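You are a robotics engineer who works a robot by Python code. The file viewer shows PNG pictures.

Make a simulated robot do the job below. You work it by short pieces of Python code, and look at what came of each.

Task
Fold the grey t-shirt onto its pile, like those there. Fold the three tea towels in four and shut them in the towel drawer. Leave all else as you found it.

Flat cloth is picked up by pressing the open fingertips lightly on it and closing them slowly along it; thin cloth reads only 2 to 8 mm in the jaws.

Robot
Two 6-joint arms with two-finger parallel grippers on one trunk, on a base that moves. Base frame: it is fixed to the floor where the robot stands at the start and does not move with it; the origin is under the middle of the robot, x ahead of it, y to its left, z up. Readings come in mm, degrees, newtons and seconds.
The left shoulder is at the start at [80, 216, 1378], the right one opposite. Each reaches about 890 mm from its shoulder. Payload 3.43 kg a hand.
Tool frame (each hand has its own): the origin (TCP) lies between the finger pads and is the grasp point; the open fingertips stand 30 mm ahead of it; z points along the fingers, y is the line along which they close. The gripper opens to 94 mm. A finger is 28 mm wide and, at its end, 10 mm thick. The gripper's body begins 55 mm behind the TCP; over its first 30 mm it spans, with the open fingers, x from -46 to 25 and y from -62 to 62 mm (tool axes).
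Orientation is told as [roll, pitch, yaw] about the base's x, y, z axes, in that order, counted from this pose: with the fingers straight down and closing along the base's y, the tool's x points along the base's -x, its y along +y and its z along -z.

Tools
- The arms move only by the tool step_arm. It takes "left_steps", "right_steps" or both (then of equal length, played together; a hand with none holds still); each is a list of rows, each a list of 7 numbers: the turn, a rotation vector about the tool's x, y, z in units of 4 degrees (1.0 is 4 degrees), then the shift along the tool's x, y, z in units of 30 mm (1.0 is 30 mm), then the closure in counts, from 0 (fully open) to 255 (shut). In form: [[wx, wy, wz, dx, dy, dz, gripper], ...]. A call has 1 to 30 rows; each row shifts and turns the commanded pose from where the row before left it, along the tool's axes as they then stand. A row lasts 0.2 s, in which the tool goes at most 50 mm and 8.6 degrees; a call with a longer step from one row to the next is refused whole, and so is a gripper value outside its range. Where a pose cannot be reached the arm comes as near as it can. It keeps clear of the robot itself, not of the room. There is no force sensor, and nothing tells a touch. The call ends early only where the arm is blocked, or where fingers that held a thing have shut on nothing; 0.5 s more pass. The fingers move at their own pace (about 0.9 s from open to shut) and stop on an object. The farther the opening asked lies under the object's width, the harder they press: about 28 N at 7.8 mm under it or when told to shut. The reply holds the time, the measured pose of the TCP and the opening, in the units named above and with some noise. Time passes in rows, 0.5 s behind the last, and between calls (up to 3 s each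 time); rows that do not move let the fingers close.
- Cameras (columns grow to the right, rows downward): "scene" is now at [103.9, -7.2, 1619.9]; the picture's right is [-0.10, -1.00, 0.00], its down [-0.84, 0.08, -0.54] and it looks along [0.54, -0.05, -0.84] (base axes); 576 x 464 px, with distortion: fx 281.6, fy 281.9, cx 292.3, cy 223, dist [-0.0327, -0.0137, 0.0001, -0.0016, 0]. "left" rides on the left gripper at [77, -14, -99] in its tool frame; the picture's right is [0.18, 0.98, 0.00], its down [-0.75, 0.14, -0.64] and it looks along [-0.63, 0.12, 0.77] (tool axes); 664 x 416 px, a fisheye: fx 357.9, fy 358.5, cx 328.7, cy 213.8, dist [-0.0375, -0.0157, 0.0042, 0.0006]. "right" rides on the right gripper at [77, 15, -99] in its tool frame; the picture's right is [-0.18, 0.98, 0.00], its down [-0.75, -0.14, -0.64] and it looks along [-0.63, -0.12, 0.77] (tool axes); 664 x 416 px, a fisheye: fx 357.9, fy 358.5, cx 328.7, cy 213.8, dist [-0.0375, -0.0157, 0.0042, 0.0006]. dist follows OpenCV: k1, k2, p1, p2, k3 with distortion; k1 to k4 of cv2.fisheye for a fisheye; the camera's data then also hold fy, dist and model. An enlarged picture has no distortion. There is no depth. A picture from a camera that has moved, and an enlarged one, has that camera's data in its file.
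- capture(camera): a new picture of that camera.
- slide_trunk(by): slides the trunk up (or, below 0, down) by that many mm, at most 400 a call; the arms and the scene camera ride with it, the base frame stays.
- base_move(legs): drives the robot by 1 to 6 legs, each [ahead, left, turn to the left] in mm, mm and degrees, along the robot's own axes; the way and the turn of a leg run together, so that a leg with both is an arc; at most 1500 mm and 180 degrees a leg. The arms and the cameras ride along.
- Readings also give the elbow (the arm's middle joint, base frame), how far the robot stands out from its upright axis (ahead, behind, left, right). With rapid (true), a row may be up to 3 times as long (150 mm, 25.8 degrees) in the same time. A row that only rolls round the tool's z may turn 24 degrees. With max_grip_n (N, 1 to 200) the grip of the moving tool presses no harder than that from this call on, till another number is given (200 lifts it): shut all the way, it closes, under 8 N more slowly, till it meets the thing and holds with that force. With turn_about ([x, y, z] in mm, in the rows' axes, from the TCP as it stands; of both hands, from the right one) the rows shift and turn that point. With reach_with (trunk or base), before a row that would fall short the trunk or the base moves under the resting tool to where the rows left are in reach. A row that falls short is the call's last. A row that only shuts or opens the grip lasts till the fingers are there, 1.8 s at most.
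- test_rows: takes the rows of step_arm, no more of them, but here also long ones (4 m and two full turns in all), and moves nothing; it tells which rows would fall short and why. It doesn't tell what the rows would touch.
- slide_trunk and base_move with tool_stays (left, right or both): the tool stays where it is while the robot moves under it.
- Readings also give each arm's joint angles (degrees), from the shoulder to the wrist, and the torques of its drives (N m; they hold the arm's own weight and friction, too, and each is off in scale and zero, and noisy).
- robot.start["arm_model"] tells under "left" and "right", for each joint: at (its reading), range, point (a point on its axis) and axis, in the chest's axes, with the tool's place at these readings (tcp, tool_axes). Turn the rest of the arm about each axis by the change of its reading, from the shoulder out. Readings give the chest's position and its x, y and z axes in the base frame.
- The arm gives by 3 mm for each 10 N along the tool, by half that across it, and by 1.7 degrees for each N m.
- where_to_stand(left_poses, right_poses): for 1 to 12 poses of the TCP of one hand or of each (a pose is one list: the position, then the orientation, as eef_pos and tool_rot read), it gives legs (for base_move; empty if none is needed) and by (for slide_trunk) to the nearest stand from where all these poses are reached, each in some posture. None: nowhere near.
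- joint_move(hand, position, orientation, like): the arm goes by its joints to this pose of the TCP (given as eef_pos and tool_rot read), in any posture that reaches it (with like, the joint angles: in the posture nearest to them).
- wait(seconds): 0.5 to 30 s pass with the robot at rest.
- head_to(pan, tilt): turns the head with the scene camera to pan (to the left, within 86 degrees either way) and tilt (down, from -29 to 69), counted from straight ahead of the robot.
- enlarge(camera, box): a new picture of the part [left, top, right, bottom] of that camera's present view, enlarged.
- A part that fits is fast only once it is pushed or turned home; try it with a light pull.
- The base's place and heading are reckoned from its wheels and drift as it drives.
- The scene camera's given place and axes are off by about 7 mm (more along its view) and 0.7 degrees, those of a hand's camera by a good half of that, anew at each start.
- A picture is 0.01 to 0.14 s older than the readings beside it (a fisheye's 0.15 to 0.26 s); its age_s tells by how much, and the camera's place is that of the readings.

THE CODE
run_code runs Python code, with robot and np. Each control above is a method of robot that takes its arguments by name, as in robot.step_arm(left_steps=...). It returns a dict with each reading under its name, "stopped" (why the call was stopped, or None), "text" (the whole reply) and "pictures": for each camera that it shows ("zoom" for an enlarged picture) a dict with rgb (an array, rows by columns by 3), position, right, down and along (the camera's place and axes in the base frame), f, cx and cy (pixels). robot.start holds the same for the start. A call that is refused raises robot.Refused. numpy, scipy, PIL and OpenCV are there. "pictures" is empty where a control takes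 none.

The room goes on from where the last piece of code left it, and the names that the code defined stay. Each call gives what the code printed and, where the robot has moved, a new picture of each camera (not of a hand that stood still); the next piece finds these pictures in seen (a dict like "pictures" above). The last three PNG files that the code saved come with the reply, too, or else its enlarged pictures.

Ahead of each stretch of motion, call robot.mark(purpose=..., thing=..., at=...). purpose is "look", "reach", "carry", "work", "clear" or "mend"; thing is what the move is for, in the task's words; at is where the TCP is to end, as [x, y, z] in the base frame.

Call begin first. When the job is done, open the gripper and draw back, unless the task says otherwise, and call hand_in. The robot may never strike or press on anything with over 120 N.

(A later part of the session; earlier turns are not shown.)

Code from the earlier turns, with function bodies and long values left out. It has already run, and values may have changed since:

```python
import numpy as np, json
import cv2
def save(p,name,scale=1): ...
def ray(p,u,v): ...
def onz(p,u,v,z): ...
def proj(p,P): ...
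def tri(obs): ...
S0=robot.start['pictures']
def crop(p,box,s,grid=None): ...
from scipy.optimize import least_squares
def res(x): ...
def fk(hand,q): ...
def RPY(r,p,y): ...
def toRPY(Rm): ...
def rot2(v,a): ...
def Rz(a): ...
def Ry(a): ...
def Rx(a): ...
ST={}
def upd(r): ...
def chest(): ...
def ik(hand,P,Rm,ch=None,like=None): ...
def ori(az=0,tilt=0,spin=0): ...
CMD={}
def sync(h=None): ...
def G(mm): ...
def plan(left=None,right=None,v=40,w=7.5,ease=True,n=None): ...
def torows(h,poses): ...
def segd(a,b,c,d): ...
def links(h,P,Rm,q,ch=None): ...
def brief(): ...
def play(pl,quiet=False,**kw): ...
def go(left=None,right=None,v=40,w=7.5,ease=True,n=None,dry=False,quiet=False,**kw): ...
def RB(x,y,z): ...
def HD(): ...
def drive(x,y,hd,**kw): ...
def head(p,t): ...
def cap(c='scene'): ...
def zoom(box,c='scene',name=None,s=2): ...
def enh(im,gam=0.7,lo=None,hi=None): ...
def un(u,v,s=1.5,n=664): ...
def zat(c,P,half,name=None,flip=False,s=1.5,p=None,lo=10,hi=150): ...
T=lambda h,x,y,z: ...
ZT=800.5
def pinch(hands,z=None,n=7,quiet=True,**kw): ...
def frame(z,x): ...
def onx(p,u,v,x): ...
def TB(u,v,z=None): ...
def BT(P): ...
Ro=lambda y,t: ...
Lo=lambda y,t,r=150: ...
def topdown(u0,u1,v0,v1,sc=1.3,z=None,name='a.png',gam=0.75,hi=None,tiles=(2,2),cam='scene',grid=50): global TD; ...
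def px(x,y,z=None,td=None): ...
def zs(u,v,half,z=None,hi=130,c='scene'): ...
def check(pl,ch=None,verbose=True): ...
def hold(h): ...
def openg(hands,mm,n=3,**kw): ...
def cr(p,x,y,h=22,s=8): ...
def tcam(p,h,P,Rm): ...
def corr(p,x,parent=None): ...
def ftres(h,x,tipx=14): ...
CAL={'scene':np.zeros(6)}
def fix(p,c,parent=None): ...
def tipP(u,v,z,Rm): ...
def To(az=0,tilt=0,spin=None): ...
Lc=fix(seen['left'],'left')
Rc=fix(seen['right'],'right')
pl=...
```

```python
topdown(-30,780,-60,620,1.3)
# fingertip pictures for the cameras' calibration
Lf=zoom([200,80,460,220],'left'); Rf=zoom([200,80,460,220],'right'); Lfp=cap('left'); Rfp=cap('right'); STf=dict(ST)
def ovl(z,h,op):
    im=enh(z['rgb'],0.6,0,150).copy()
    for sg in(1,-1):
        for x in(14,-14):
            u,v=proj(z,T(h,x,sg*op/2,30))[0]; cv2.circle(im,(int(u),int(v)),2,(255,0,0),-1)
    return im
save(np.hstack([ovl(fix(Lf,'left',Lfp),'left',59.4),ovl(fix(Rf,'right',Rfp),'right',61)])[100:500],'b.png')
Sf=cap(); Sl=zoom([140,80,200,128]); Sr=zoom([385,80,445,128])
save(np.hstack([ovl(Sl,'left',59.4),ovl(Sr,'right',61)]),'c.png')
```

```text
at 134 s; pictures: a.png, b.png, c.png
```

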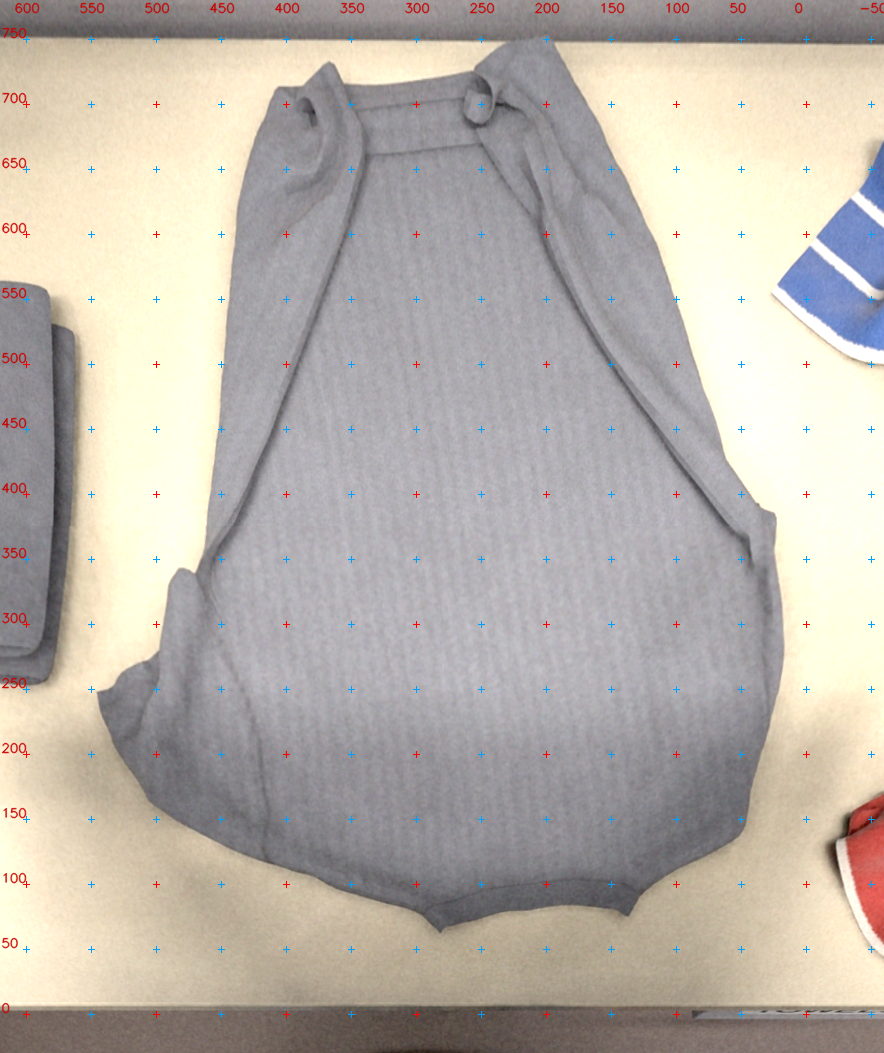

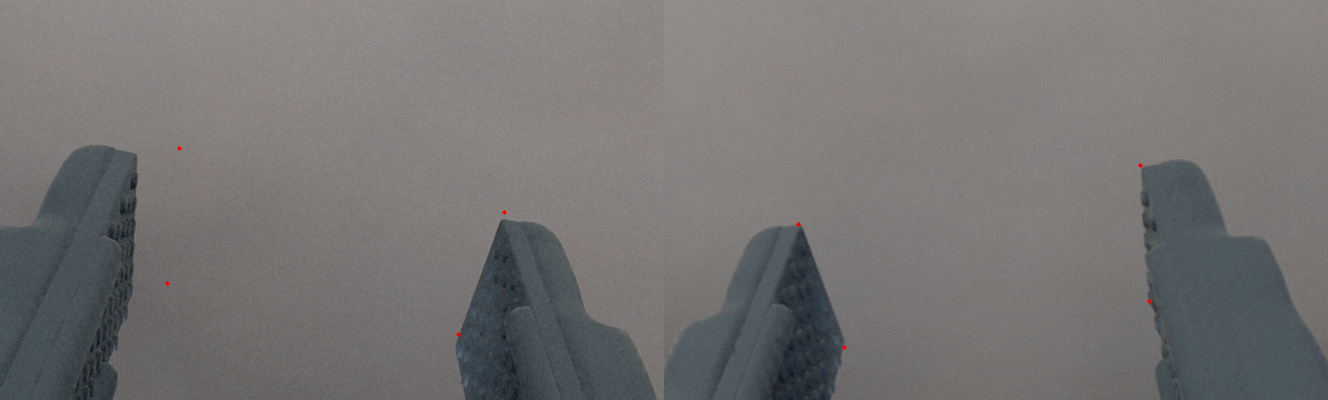

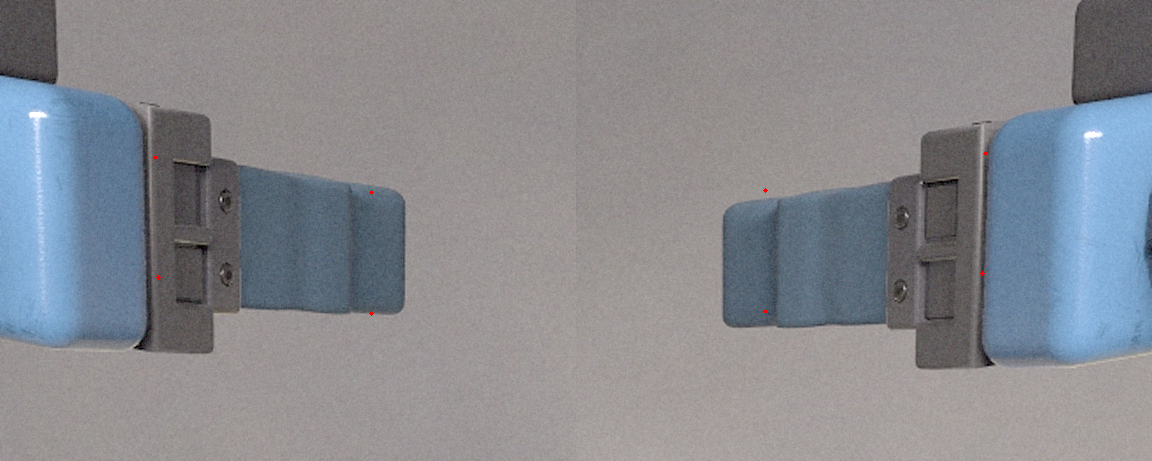

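```python
def ftres2(x):
    q=corr(Lf,x,Lfp); Pt=np.array(STf['left_eef_pos']); Rt=RPY(*STf['left_tool_rot']); out=[]
    for (X,uv) in (((14,-29.7,30),(136,253)),((14,29.7,30),(503,320)),((-14,29.7,30),(456,445))):
        out+=list((proj(q,Pt+Rt@np.array(X))[0]-uv)/2.5)
    q=corr(S0['left'],x); Pt=np.array(robot.start['left_eef_pos']); Rt=RPY(*robot.start['left_tool_rot'])
    for (X,uv) in (((14,-47,30),(198-22+(597-352)/8-.5,114-22+(483-352)/8-.5)),((14,47,30),(445-22+(845-704)/8-.5,157-22+(455-352)/8-.5))):
        out+=list(proj(q,Pt+Rt@np.array(X))[0]-uv)
    return out+list(x[:3]/2.5)+list(x[3:]/0.25)
s=least_squares(ftres2,np.zeros(6)); CAL['left']=s.x; print(s.x.round(2),s.fun.round(1))
robot.mark(purpose='reach',thing='grey t-shirt sleeves',at=TB(245,36,870).round().tolist())
go(left=[(TB(300,550,1000),To(-5,28,0),G(55)),(TB(232,528,868),To(0,0,15),G(55))],right=[(TB(310,20,1000),To(5,28,0),G(55)),(TB(245,36,868),To(0,0,0),G(55))],v=42,w=8)
```

```text
[ 3.05  0.72  8.22 -0.14  0.08  0.04] [ 0.8  0.6 -1.5 -1.  -1.6  2.1  1.2 -0.2  1.2 -1.2  1.2  0.3  3.3 -0.6
  0.3  0.2]
left rows 12 margin -0.4 at 11 [   4    5    0  110    0 -115   11] jump 5
right rows 12 margin 0.2 at 11 [   5    7    0  108    0 -115   -5] jump 5
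arm-arm clearance 344 at 11
left arm-table 126 at 7 hand body-table 123 at 11
right arm-table 127 at 8 hand body-table 122 at 11
left rows 12 margin -0.4 at 11 [   4    5    0  110    0 -115   11] jump 5
right rows 12 margin 0.2 at 11 [   5    7    0  108    0 -115   -5] jump 5
arm-arm clearance 344 at 11
left arm-table 126 at 7 hand body-table 123 at 11
right arm-table 127 at 8 hand body-table 122 at 11
Traceback (most recent call last):
  File "code69", line 12, in <module>
    go(left=[(TB(300,550,1000),To(-5,28,0),G(55)),(TB(232,528,868),To(0,0,15),G(55))],right=[(TB(310,20,1000),To(5,28,0),G(55)),(TB(245,36,868),To(0,0,0),G(55))],v=42,w=8)
    ~~^^^^^^^^^^^^^^^^^^^^^^^^^^^^^^^^^^^^^^^^^^^^^^^^^^^^^^^^^^^^^^^^^^^^^^^^^^^^^^^^^^^^^^^^^^^^^^^^^^^^^^^^^^^^^^^^^^^^^^^^^^^^^^^^^^^^^^^^^^^^^^^^^^^^^^^^^^^^^^^^^^^^^
RuntimeError: unreachable
at 134 s; pictures: none, as the robot has not moved
```

```python
go(left=[(TB(300,550,1000),To(-5,30,0),G(55)),(TB(229,528,862),To(0,4,15),G(55))],right=[(TB(310,20,1000),To(5,30,0),G(55)),(TB(243,36,862),To(0,4,0),G(55))],v=42,w=8)
def hv(h,pts=(),box=(180,0,480,260),s=1.0):
    p=cap(h); z=fix(zoom(box,h),h,p); im=enh(z['rgb'],0.75,5,170).copy()
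    for P in pts:
        u,v=proj(z,P)[0]; cv2.circle(im,(int(u),int(v)),3,(255,0,0),-1)
    return z,im[::-1,::-1]
def foot(h,z=None):
    P,Rm,_=CMD[h]; op=ST[h+'_opening']; out=[]
    for sg in(1,-1):
        for x in(14,-14):
            X=P+Rm@np.array([x,sg*op/2,30]); X[2]=ZT+2 if z is None else z; out.append(X)
    return out
zl,il=hv('left',foot('left')); zr,ir=hv('right',foot('right')); save(np.hstack([il,ir]),'a.png')
```

```text
left rows 12 margin 4.2 at 11 [   4    2    0  113    0 -111   11] jump 5
right rows 12 margin 4.7 at 11 [   5    5    0  110    0 -110   -5] jump 5
arm-arm clearance 344 at 11
left arm-table 127 at 6 hand body-table 114 at 11
right arm-table 127 at 7 hand body-table 115 at 11
left [847.0, 784.6, 862.6] [-1.4, -4.1, 19.2] open 56.6 err [ 0.4 -1.1  0.6] tq [0.99, 8.7, 0.01, 8.01, 0.15, -0.08, 0.03]
right [895.2, 294.4, 861.6] [-0.1, -3.9, 4.1] open 55.2 err [ 0.3 -1.5 -0.4] tq [0.8, 8.25, -0.24, 4.34, -0.02, 0.08, 0.04]
t 137.1 base [416.3, 510.5, 3.9] chest z 1327.8 stopped None
at 137 s; pictures: scene, right, left, a.png
```

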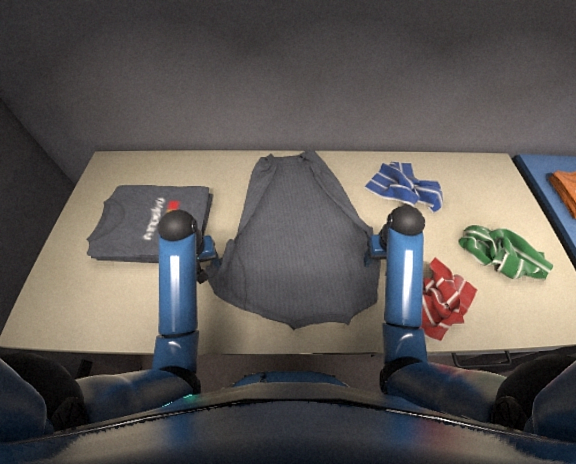

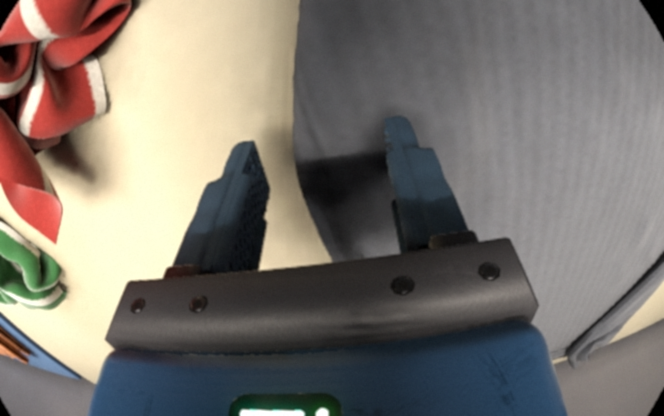

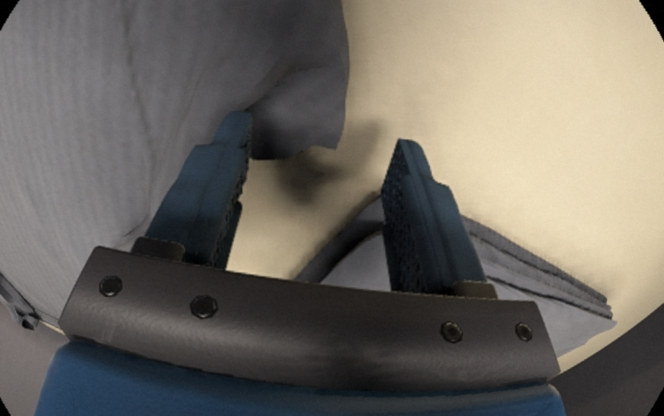

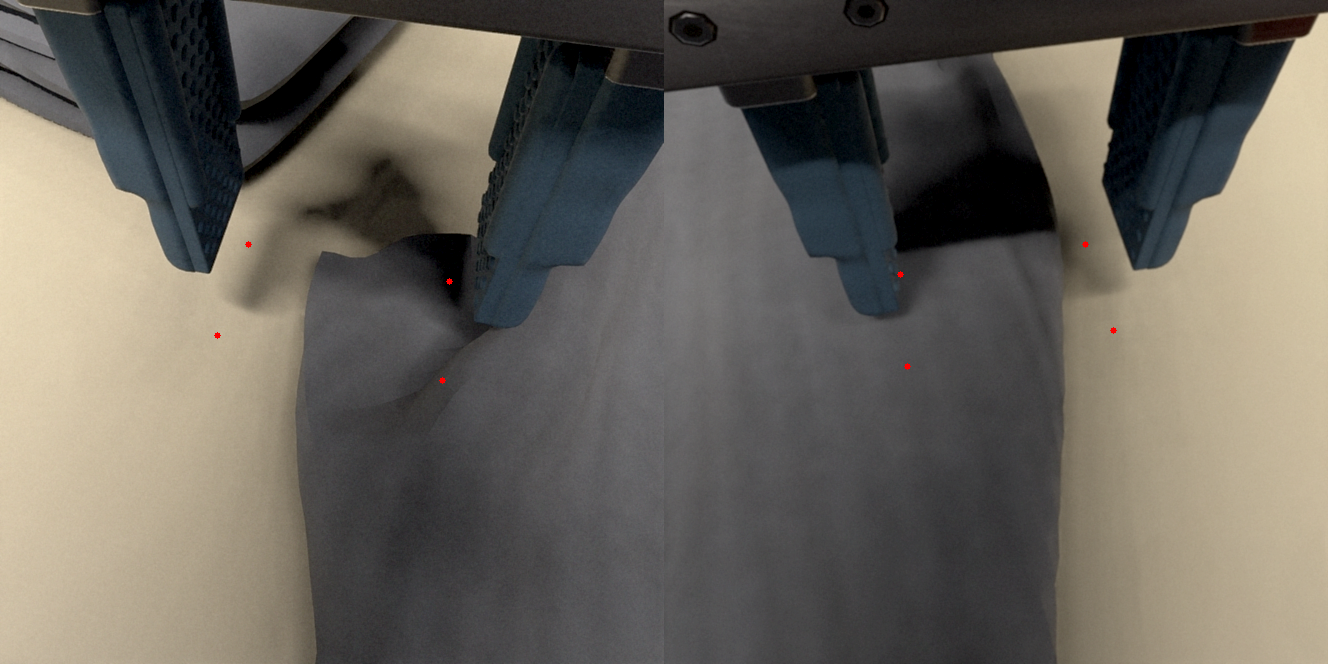

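```python
robot.mark(purpose='reach',thing='grey t-shirt sleeves',at=TB(245,37,832).round().tolist())
go(left=[(TB(228,533,830.5),To(0,0,15),G(50))],right=[(TB(245,38,832),To(90,3,0),G(55))],v=15)
pinch(['left','right'],n=7)
zl,il=hv('left'); zr,ir=hv('right'); save(np.hstack([il,ir]),'a.png',0.8)
```

```text
left rows 4 margin 4.6 at 0 [   4    2    0  112    0 -110   11] jump 2
right rows 4 margin 5.0 at 0 [   5    5    0  109    1 -110   -5] jump 3
arm-arm clearance 345 at 0
left arm-table 126 at 3 hand body-table 85 at 3
right arm-table 127 at 3 hand body-table 83 at 3
left [846.1, 788.8, 833.7] [-0.8, -0.1, 19.1] open 49.6 err [ 0.8 -1.8  3.2] tq [1.31, 7.32, 0.04, 5.72, -0.13, -0.13, 0.06]
right [897.1, 296.2, 834.4] [3.1, -0.6, 3.9] open 54.9 err [ 0.3 -1.8  2.4] tq [1.29, 5.85, -0.32, 3.29, 0.03, -0.11, -0.02]
t 138.6 base [416.4, 510.5, 3.9] chest z 1327.9 stopped None
pinch [('left', 8.4, [846.3, 789.0, 834.1]), ('right', 6.7, [897.1, 297.0, 835.3])]
at 147 s; pictures: scene, right, left, a.png
```

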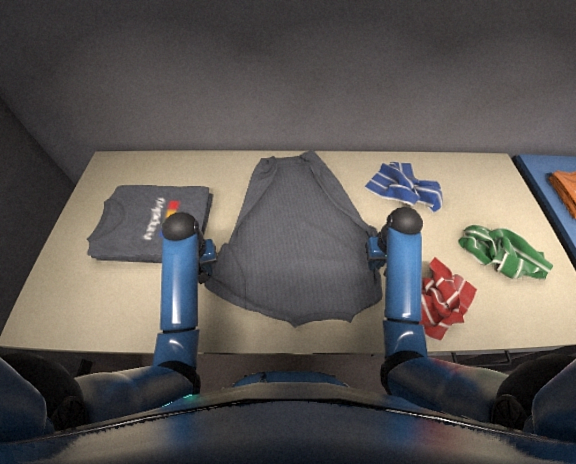

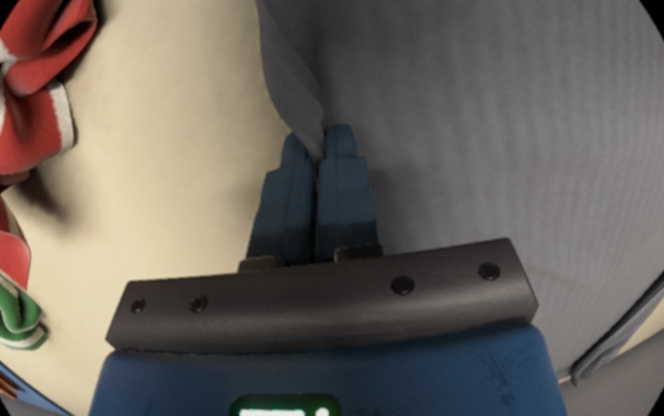

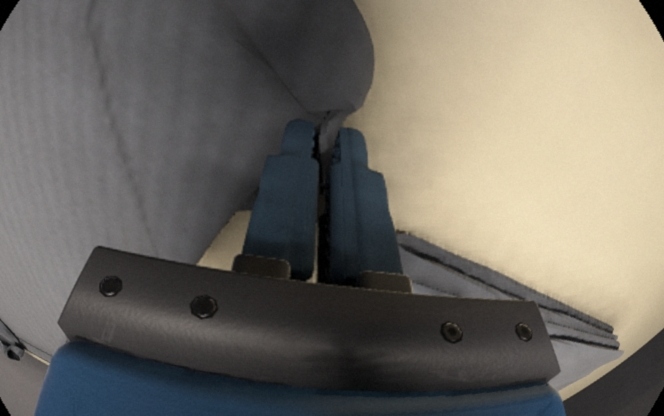

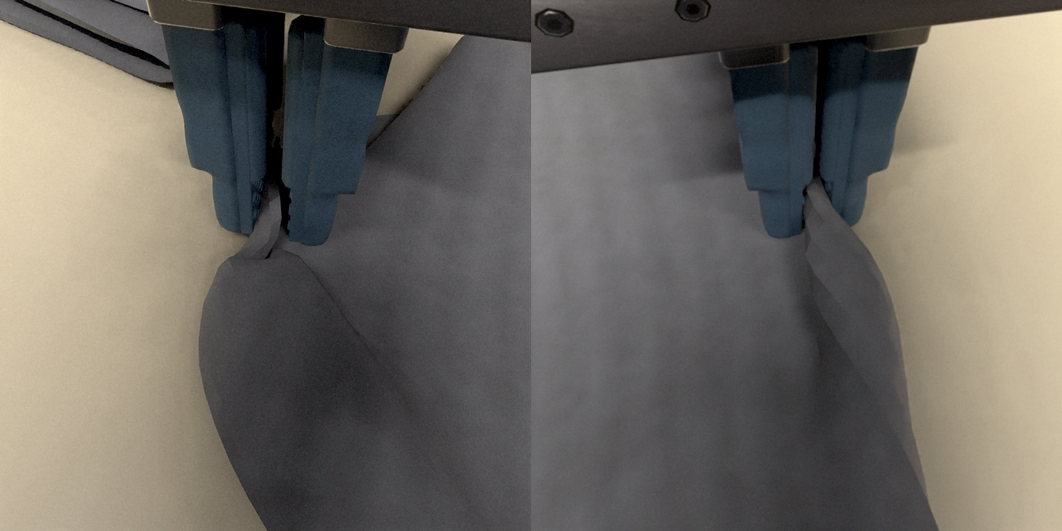

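```python
robot.mark(purpose='work',thing='grey t-shirt: free and fold the right sleeve',at=TB(235,62,990).round().tolist())
go(right=[(TB(243,42,900),To(0,14,0)),(TB(235,58,990),To(0,32,0))],left=[(TB(229,538,842),),(TB(230,545,848),To(0,2,12))],v=25)
z1,i1=zs(240,100,75,z=880); save(i1,'a.png',1.7)
```

```text
left rows 8 margin 4.3 at 3 [   6    4    0  107    0 -111    9] jump 1
right rows 8 margin 6.4 at 0 [   6    5    0  105    3 -109   -5] jump 6
arm-arm clearance 344 at 7
left arm-table 127 at 0 hand body-table 87 at 0
right arm-table 128 at 0 hand body-table 93 at 0
left [847.8, 801.5, 848.8] [-0.7, -1.8, 16.3] open 3.6 err [ 1.4 -1.2  0.8] tq [0.81, 9.38, 0.11, 7.86, -0.06, -0.1, 0.09]
right [885.5, 316.1, 990.0] [-0.1, -32.0, 4.2] open 6.2 err [ 0.1 -1.2  0. ] tq [1.63, 5.61, -0.43, 4.09, -0.04, 0.45, 0.03]
t 148.8 base [416.3, 510.5, 3.9] chest z 1327.7 stopped None
at 149 s; pictures: scene, right, left, a.png
```

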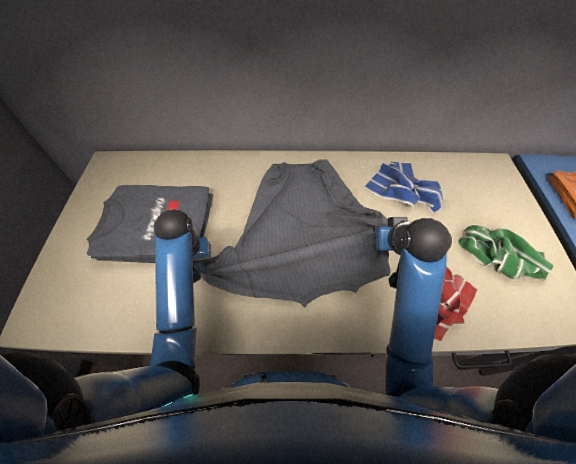

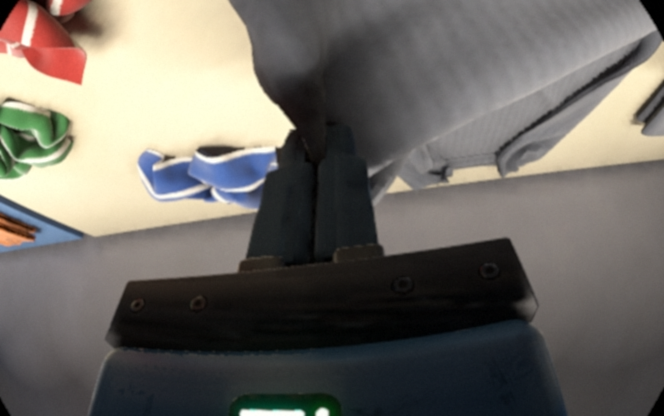

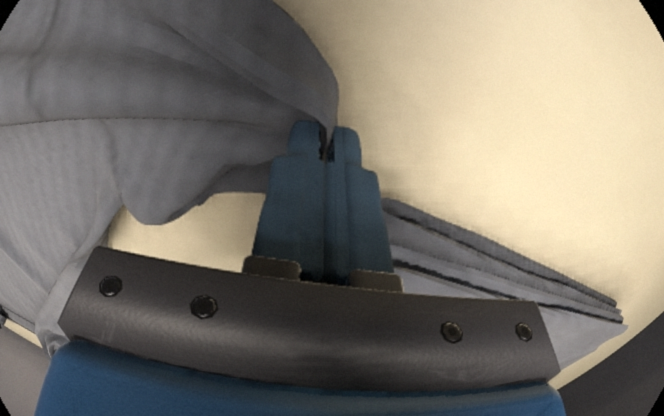

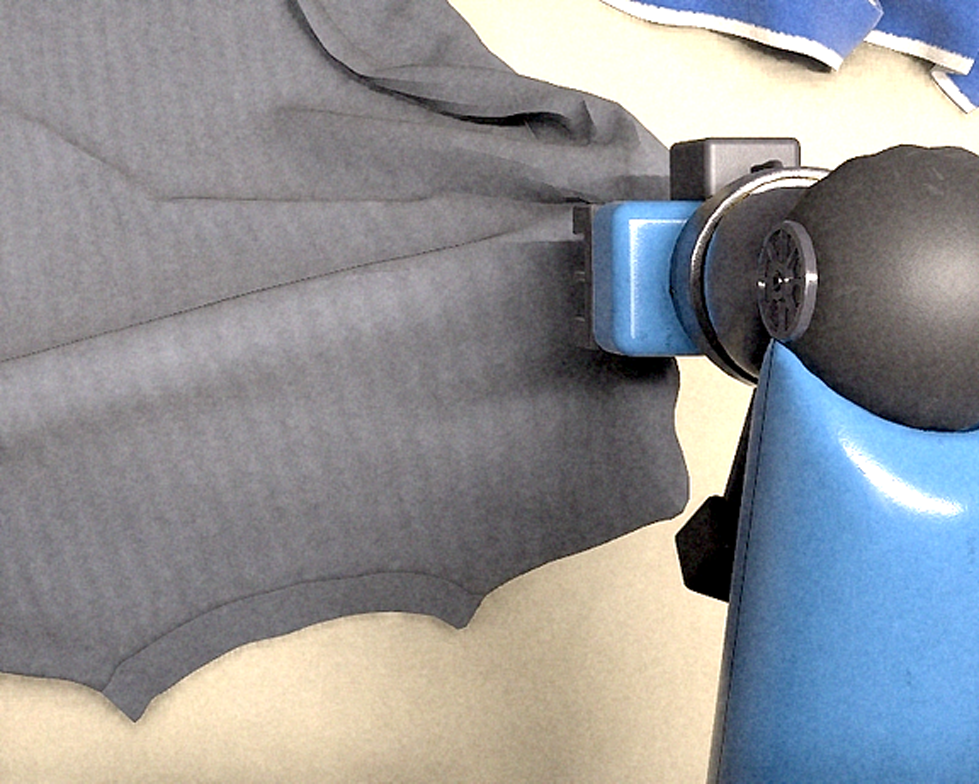

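```python
zr,ir=hv('right',box=(150,0,480,240)); save(enh(ir,0.7,0,200),'a.png',1.4)
save(enh(seen['left']['rgb'],0.8)[::-1,::-1],'b.png',1.3)
```

```text
at 149 s; pictures: a.png, b.png
```

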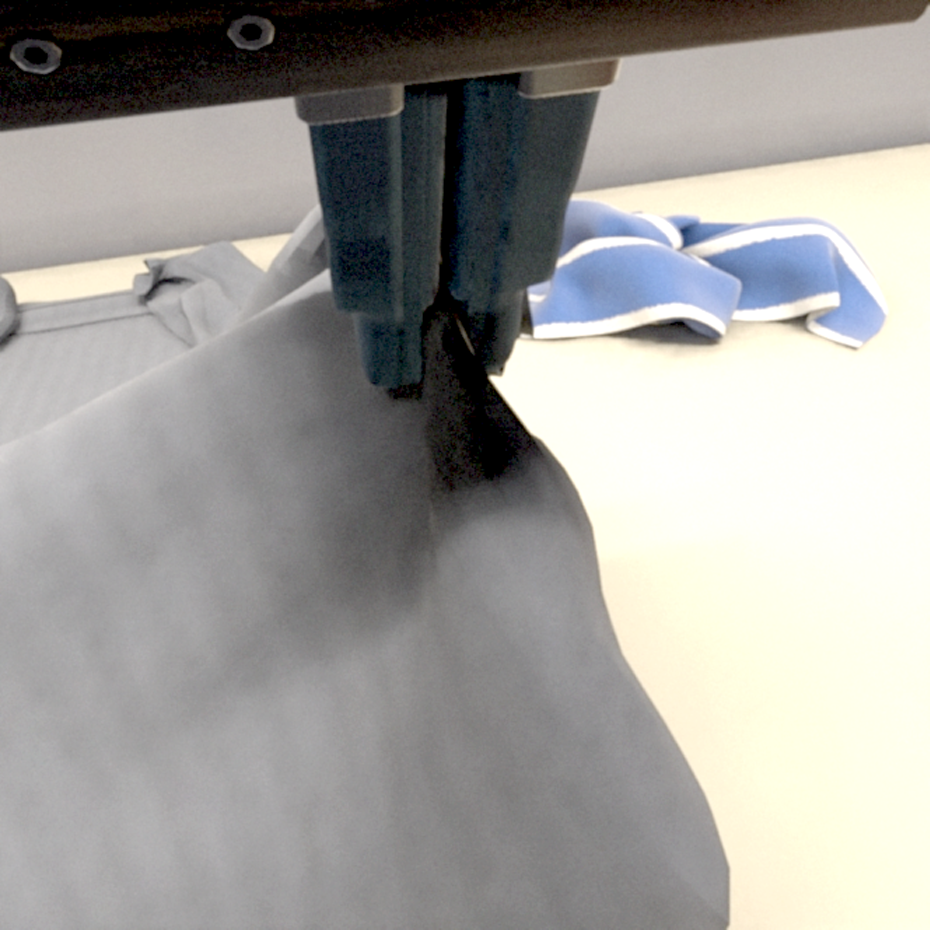

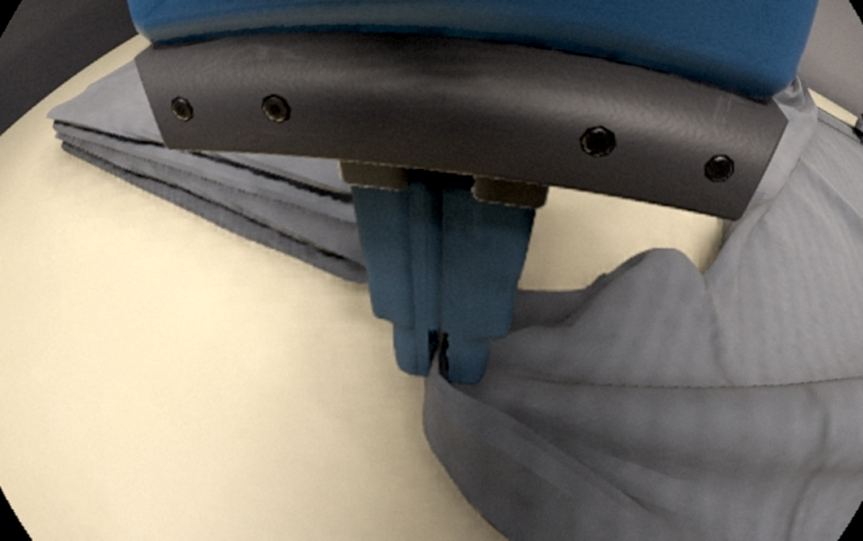

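```python
robot.mark(purpose='work',thing='grey t-shirt: fold the right side',at=TB(255,195,880).round().tolist())
go(right=[(TB(240,95,968),To(-10,28,0)),(TB(248,155,930),To(-35,24,0)),(TB(255,195,880),To(-55,22,0))],v=22)
z1,i1=zs(260,150,75,z=850); save(i1,'a.png',1.7)
```

```text
right rows 10 margin 5.1 at 7 [ -26    7    0  112  -23 -110   17] jump 5
arm-arm clearance 182 at 9
right arm-table 130 at 9 hand body-table 106 at 9
left [847.6, 801.4, 848.6] [-0.6, -1.8, 16.3] open 3.6 err [ 1.2 -1.3  0.6] tq [0.76, 9.44, 0.09, 8.17, 0.06, -0.12, 0.08]
right [895.9, 454.5, 880.0] [-18.4, -12.6, 6.2] open 6.2 err [ 0.1 -0.8  0. ] tq [0.97, 8.6, -0.51, 4.58, -0.28, 0.09, 0.0]
t 151.7 base [416.3, 510.5, 3.9] chest z 1327.8 stopped None
at 152 s; pictures: scene, right, a.png
```

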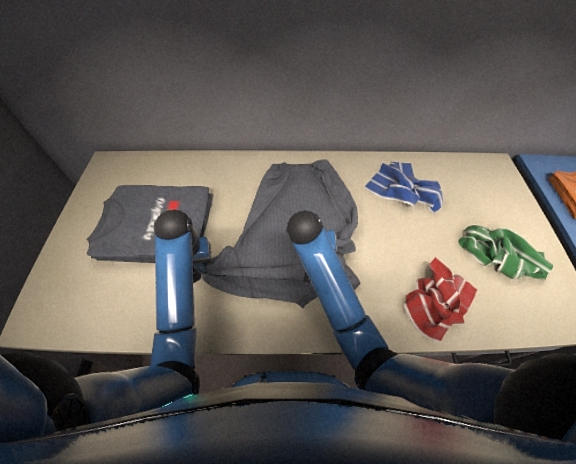

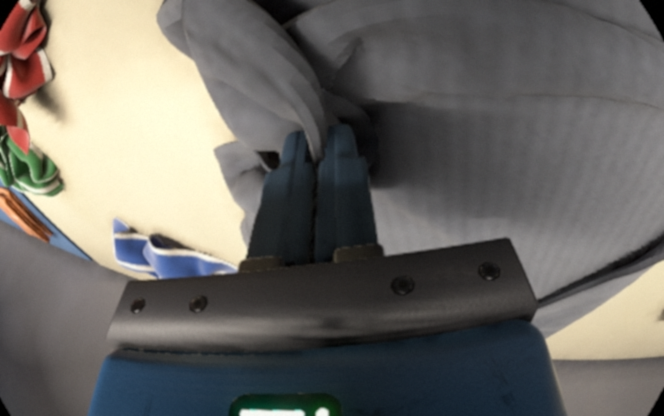

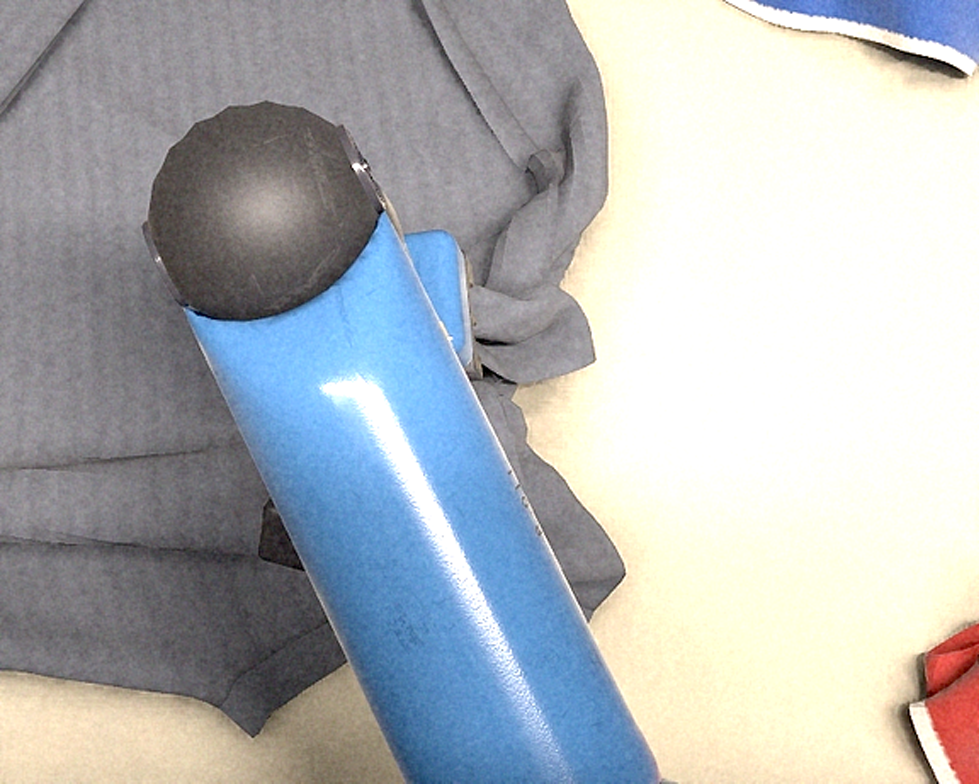

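```python
robot.mark(purpose='clear',thing='grey t-shirt right armhole',at=TB(255,20,940).round().tolist())
go(right=[(TB(255,198,862),)],quiet=True)
openg(['right'],40)
go(right=[(TB(252,195,920),To(-40,24,0),G(45)),(TB(250,110,950),To(0,24,0),G(50)),(TB(260,10,940),To(20,22,10),G(50))],v=35)
topdown(-30,780,-60,620,1.3)
```

```text
right rows 9 margin 4.7 at 1 [ -29    8    0  112  -24 -110   18] jump 8
arm-arm clearance 179 at 0
right arm-table 130 at 0 hand body-table 103 at 0
left [847.6, 801.5, 848.5] [-0.6, -1.8, 16.3] open 3.6 err [ 1.2 -1.2  0.5] tq [0.95, 9.64, -0.13, 8.04, 0.08, -0.12, 0.05]
right [913.8, 270.0, 940.1] [3.9, -21.7, 13.4] open 51.0 err [ 0.1 -1.1  0.1] tq [0.53, 7.3, -0.33, 4.27, 0.03, 0.35, 0.03]
t 156.4 base [416.3, 510.5, 3.9] chest z 1327.7 stopped None
at 156 s; pictures: scene, right, a.png
```

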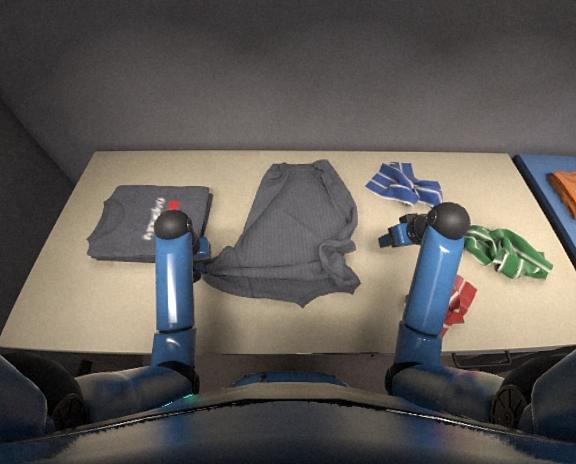

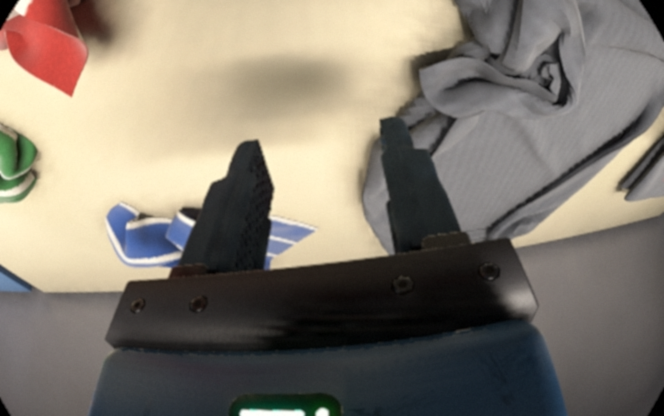

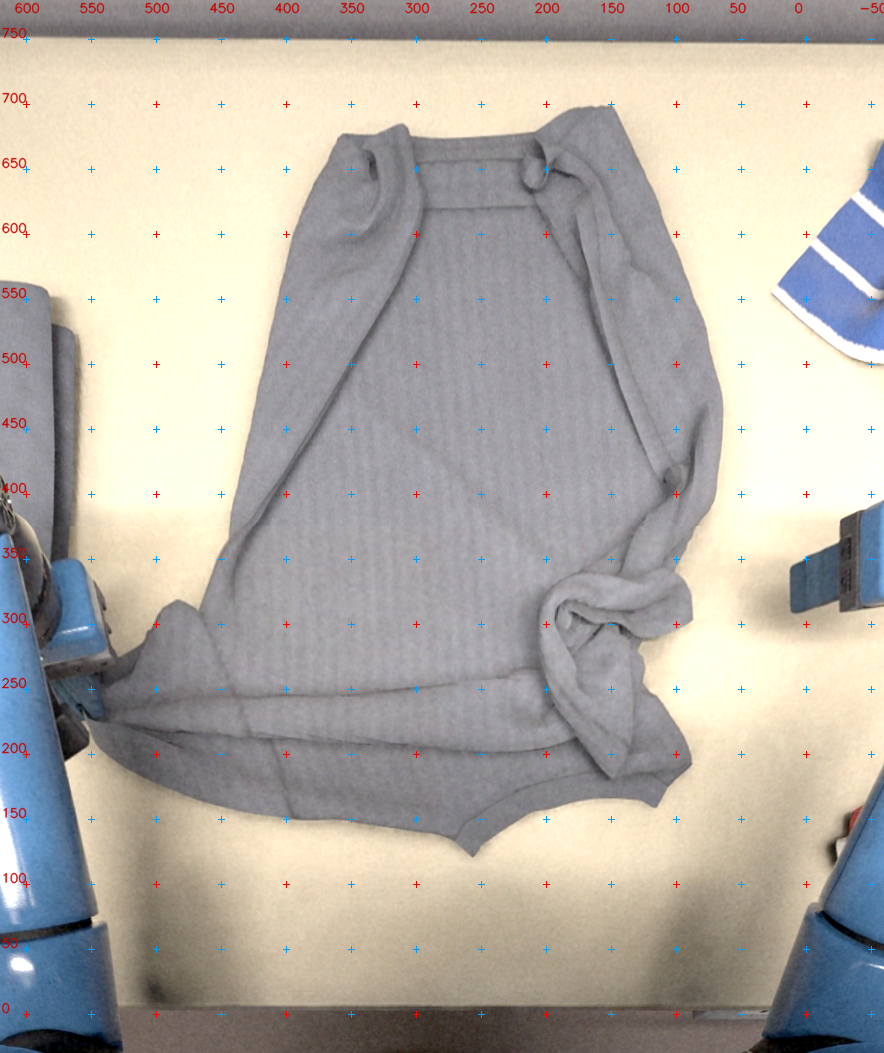

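```python
z1,i1=zs(280,140,45,z=815); save(i1,'a.png',1.8)
zr,ir=hv('right',box=(370,0,600,200)); save(ir,'b.png',1.4)
```

```text
at 156 s; pictures: a.png, b.png
```

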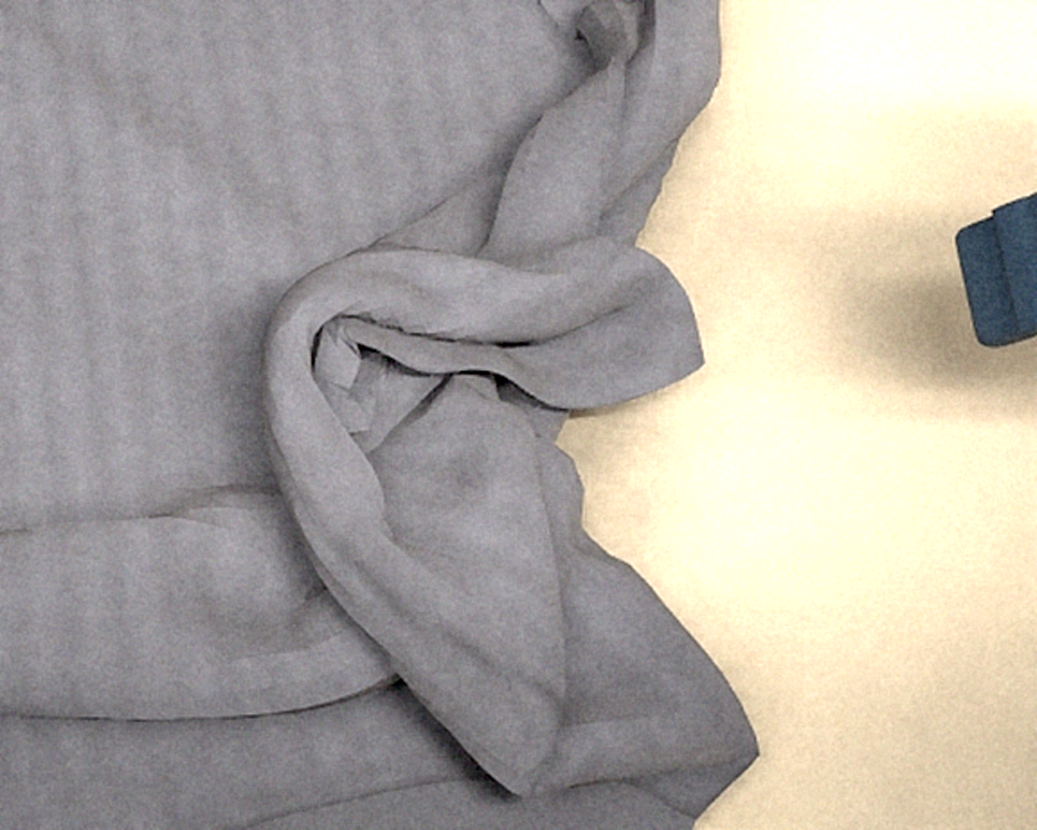

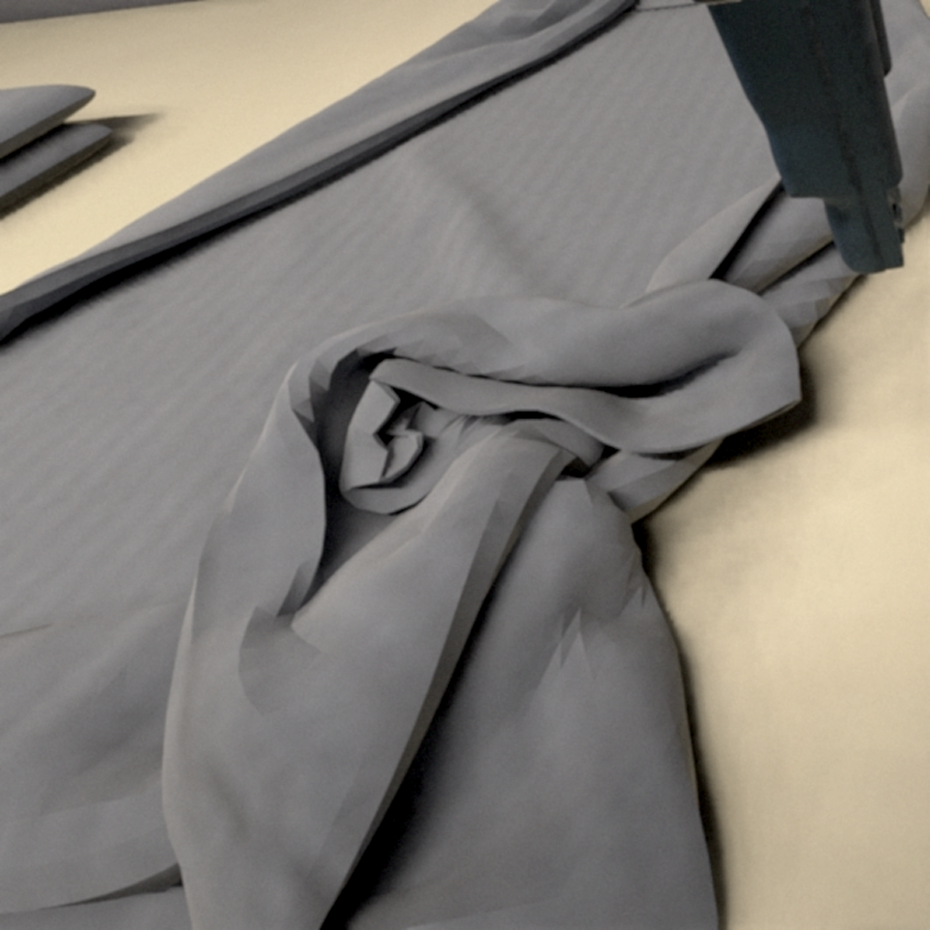

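```python
for a,b in(((703,365),(800,400)),((640,250),(720,282)),((565,410),(625,452)),((335,318),(372,378))):
    X,e_=tri([(z1,a[0]/1.8,a[1]/1.8),(zr,*un(*b,1.4))]); print(BT(X).round(),np.round(e_,1))
```

```text
[296.  91. 819.] [1.4 1.4]
[313. 110. 849.] [1.2 1.2]
[278. 130. 827.] [1. 1.]
[288. 193. 854.] [1.4 1.4]
at 156 s; pictures: none, as the robot has not moved
```

```python
Rg=To(80,15,85); Pg=tipP(294,97,807,Rg)
robot.mark(purpose='reach',thing='grey t-shirt right sleeve',at=Pg.round().tolist())
go(right=[(Pg+[0,-25,60],To(60,20,70),G(62)),(Pg,Rg,G(62))],v=25,w=8)
zr,ir=hv('right'); save(ir,'b.png',1.2)
```

```text
right rows 12 margin 6.1 at 4 [  11    8    0  115   18 -109  -47] jump 7
arm-arm clearance 336 at 11
right arm-table 127 at 6 hand body-table 84 at 11
left [847.7, 801.4, 848.6] [-0.6, -1.8, 16.3] open 3.6 err [ 1.3 -1.3  0.6] tq [0.9, 9.27, -0.08, 8.04, 0.08, -0.12, 0.04]
right [941.4, 365.0, 839.5] [-1.6, -14.9, 89.4] open 61.0 err [ 0.5 -1.1 -0.1] tq [1.25, 8.91, -0.69, 4.08, 0.17, 0.03, 0.02]
t 159.3 base [416.3, 510.5, 3.9] chest z 1327.8 stopped None
at 159 s; pictures: scene, right, b.png
```

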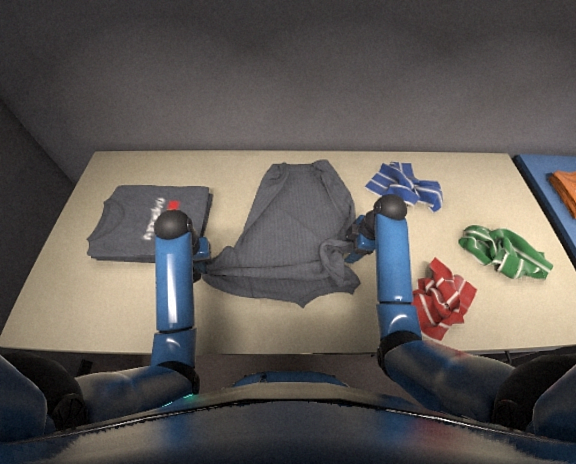

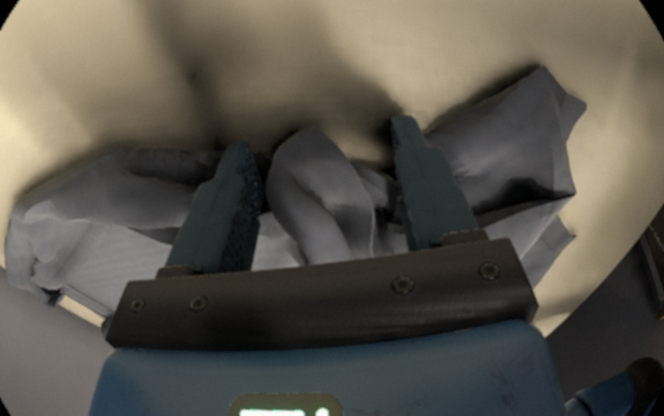

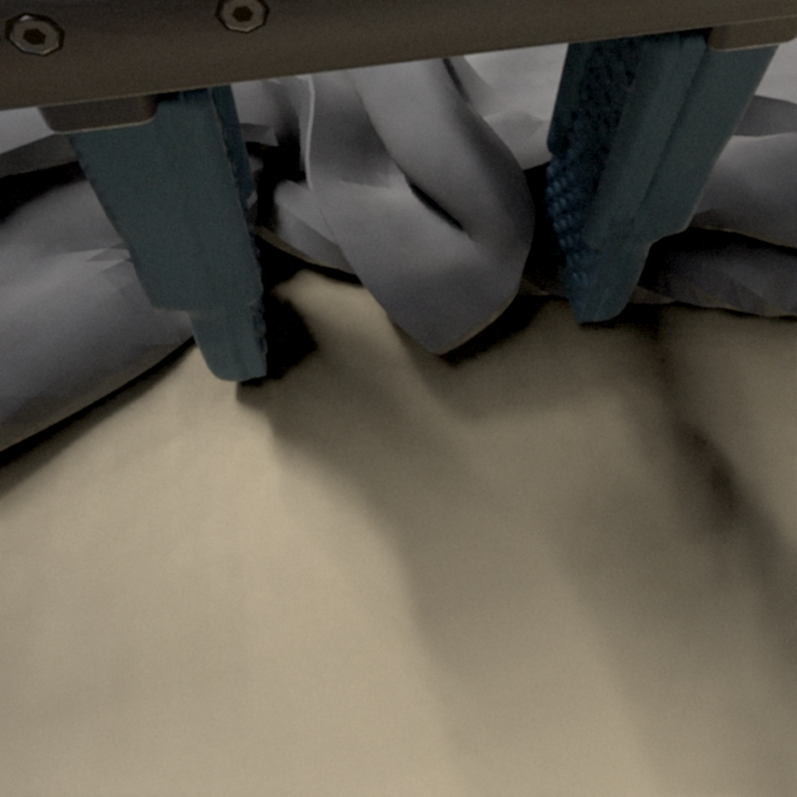

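```python
pinch(['right'],n=5)
robot.mark(purpose='work',thing='grey t-shirt: spread the right sleeve',at=TB(275,-25,900).round().tolist())
go(right=[(TB(290,70,880),To(70,20,80)),(TB(275,-25,900),To(60,24,70))],v=22)
topdown(-30,780,-120,620,1.2)
```

```text
pinch [('right', 6.2, [940.8, 364.7, 839.3])]
right rows 9 margin 3.5 at 8 [  24   11    0  105   26 -112  -84] jump 3
arm-arm clearance 341 at 0
right arm-table 127 at 2 hand body-table 91 at 0
left [847.8, 801.5, 848.5] [-0.6, -1.8, 16.3] open 3.6 err [ 1.4 -1.2  0.5] tq [0.7, 9.49, 0.0, 8.11, 0.04, -0.16, 0.05]
right [931.2, 236.1, 900.1] [-4.5, -23.6, 75.2] open 6.2 err [ 0.1 -1.1  0.1] tq [1.18, 9.38, -0.45, 4.31, 0.15, 0.16, 0.11]
t 173.7 base [416.3, 510.5, 3.9] chest z 1327.7 stopped None
at 174 s; pictures: scene, right, a.png
```

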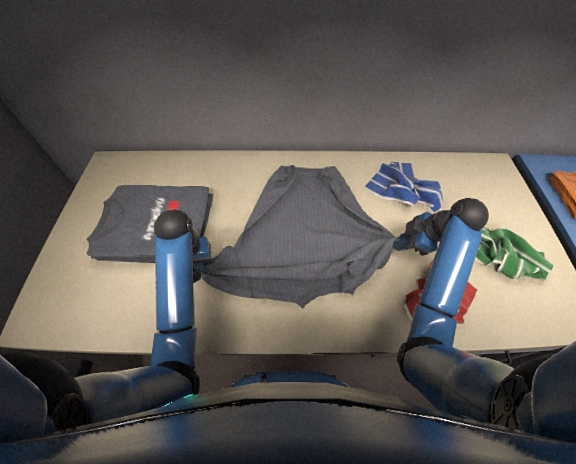

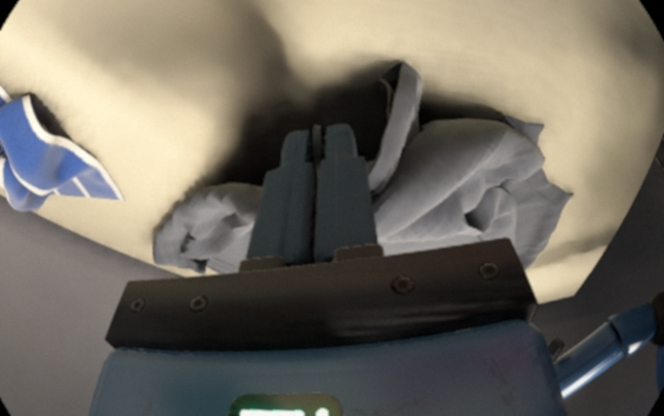

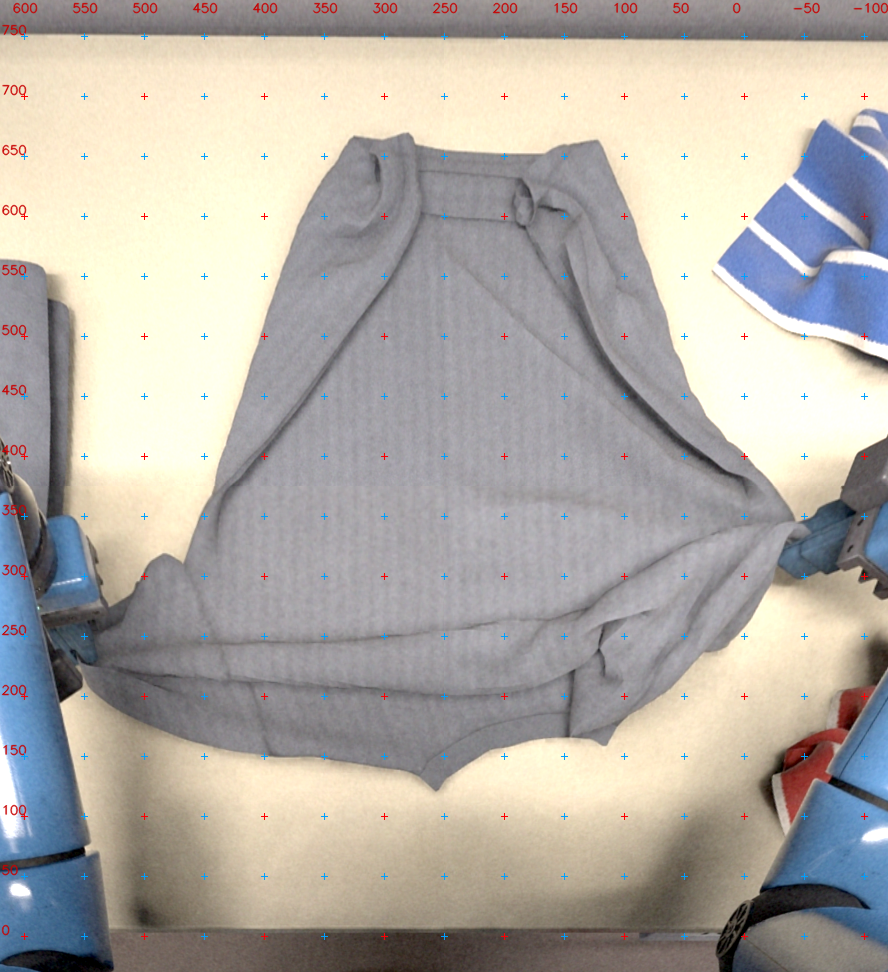

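```python
robot.mark(purpose='work',thing='grey t-shirt: spread the right sleeve',at=TB(300,-35,845).round().tolist())
go(right=[(TB(300,-32,845),To(55,18,60))],v=22,quiet=True)
robot.mark(purpose='reach',thing='grey t-shirt right sleeve tip',at=TB(215,-30,915).round().tolist())
openg(['right'],40)
go(right=[(TB(290,-45,895),None,G(50)),(TB(215,-30,915),To(40,24,45),G(50))],v=30)
z1,i1=zs(230,50,50,z=815); save(i1,'a.png',1.7)
zr,ir=hv('right',box=(200,0,560,260)); save(ir,'b.png',1.4)
```

```text
right rows 6 margin 3.6 at 3 [  26    7    0  113   22 -111  -67] jump 8
arm-arm clearance 361 at 5
right arm-table 130 at 3 hand body-table 100 at 0
left [847.5, 801.4, 848.5] [-0.6, -1.8, 16.3] open 3.6 err [ 1.1 -1.3  0.5] tq [1.0, 9.23, -0.06, 8.22, 0.03, -0.13, 0.06]
right [871.9, 226.7, 915.4] [-2.3, -23.8, 49.6] open 50.1 err [ 0.3 -1.4  0.4] tq [0.82, 6.28, -0.76, 4.22, 0.23, 0.15, 0.02]
t 178.1 base [416.3, 510.5, 3.9] chest z 1327.8 stopped None
at 178 s; pictures: scene, right, a.png, b.png
```

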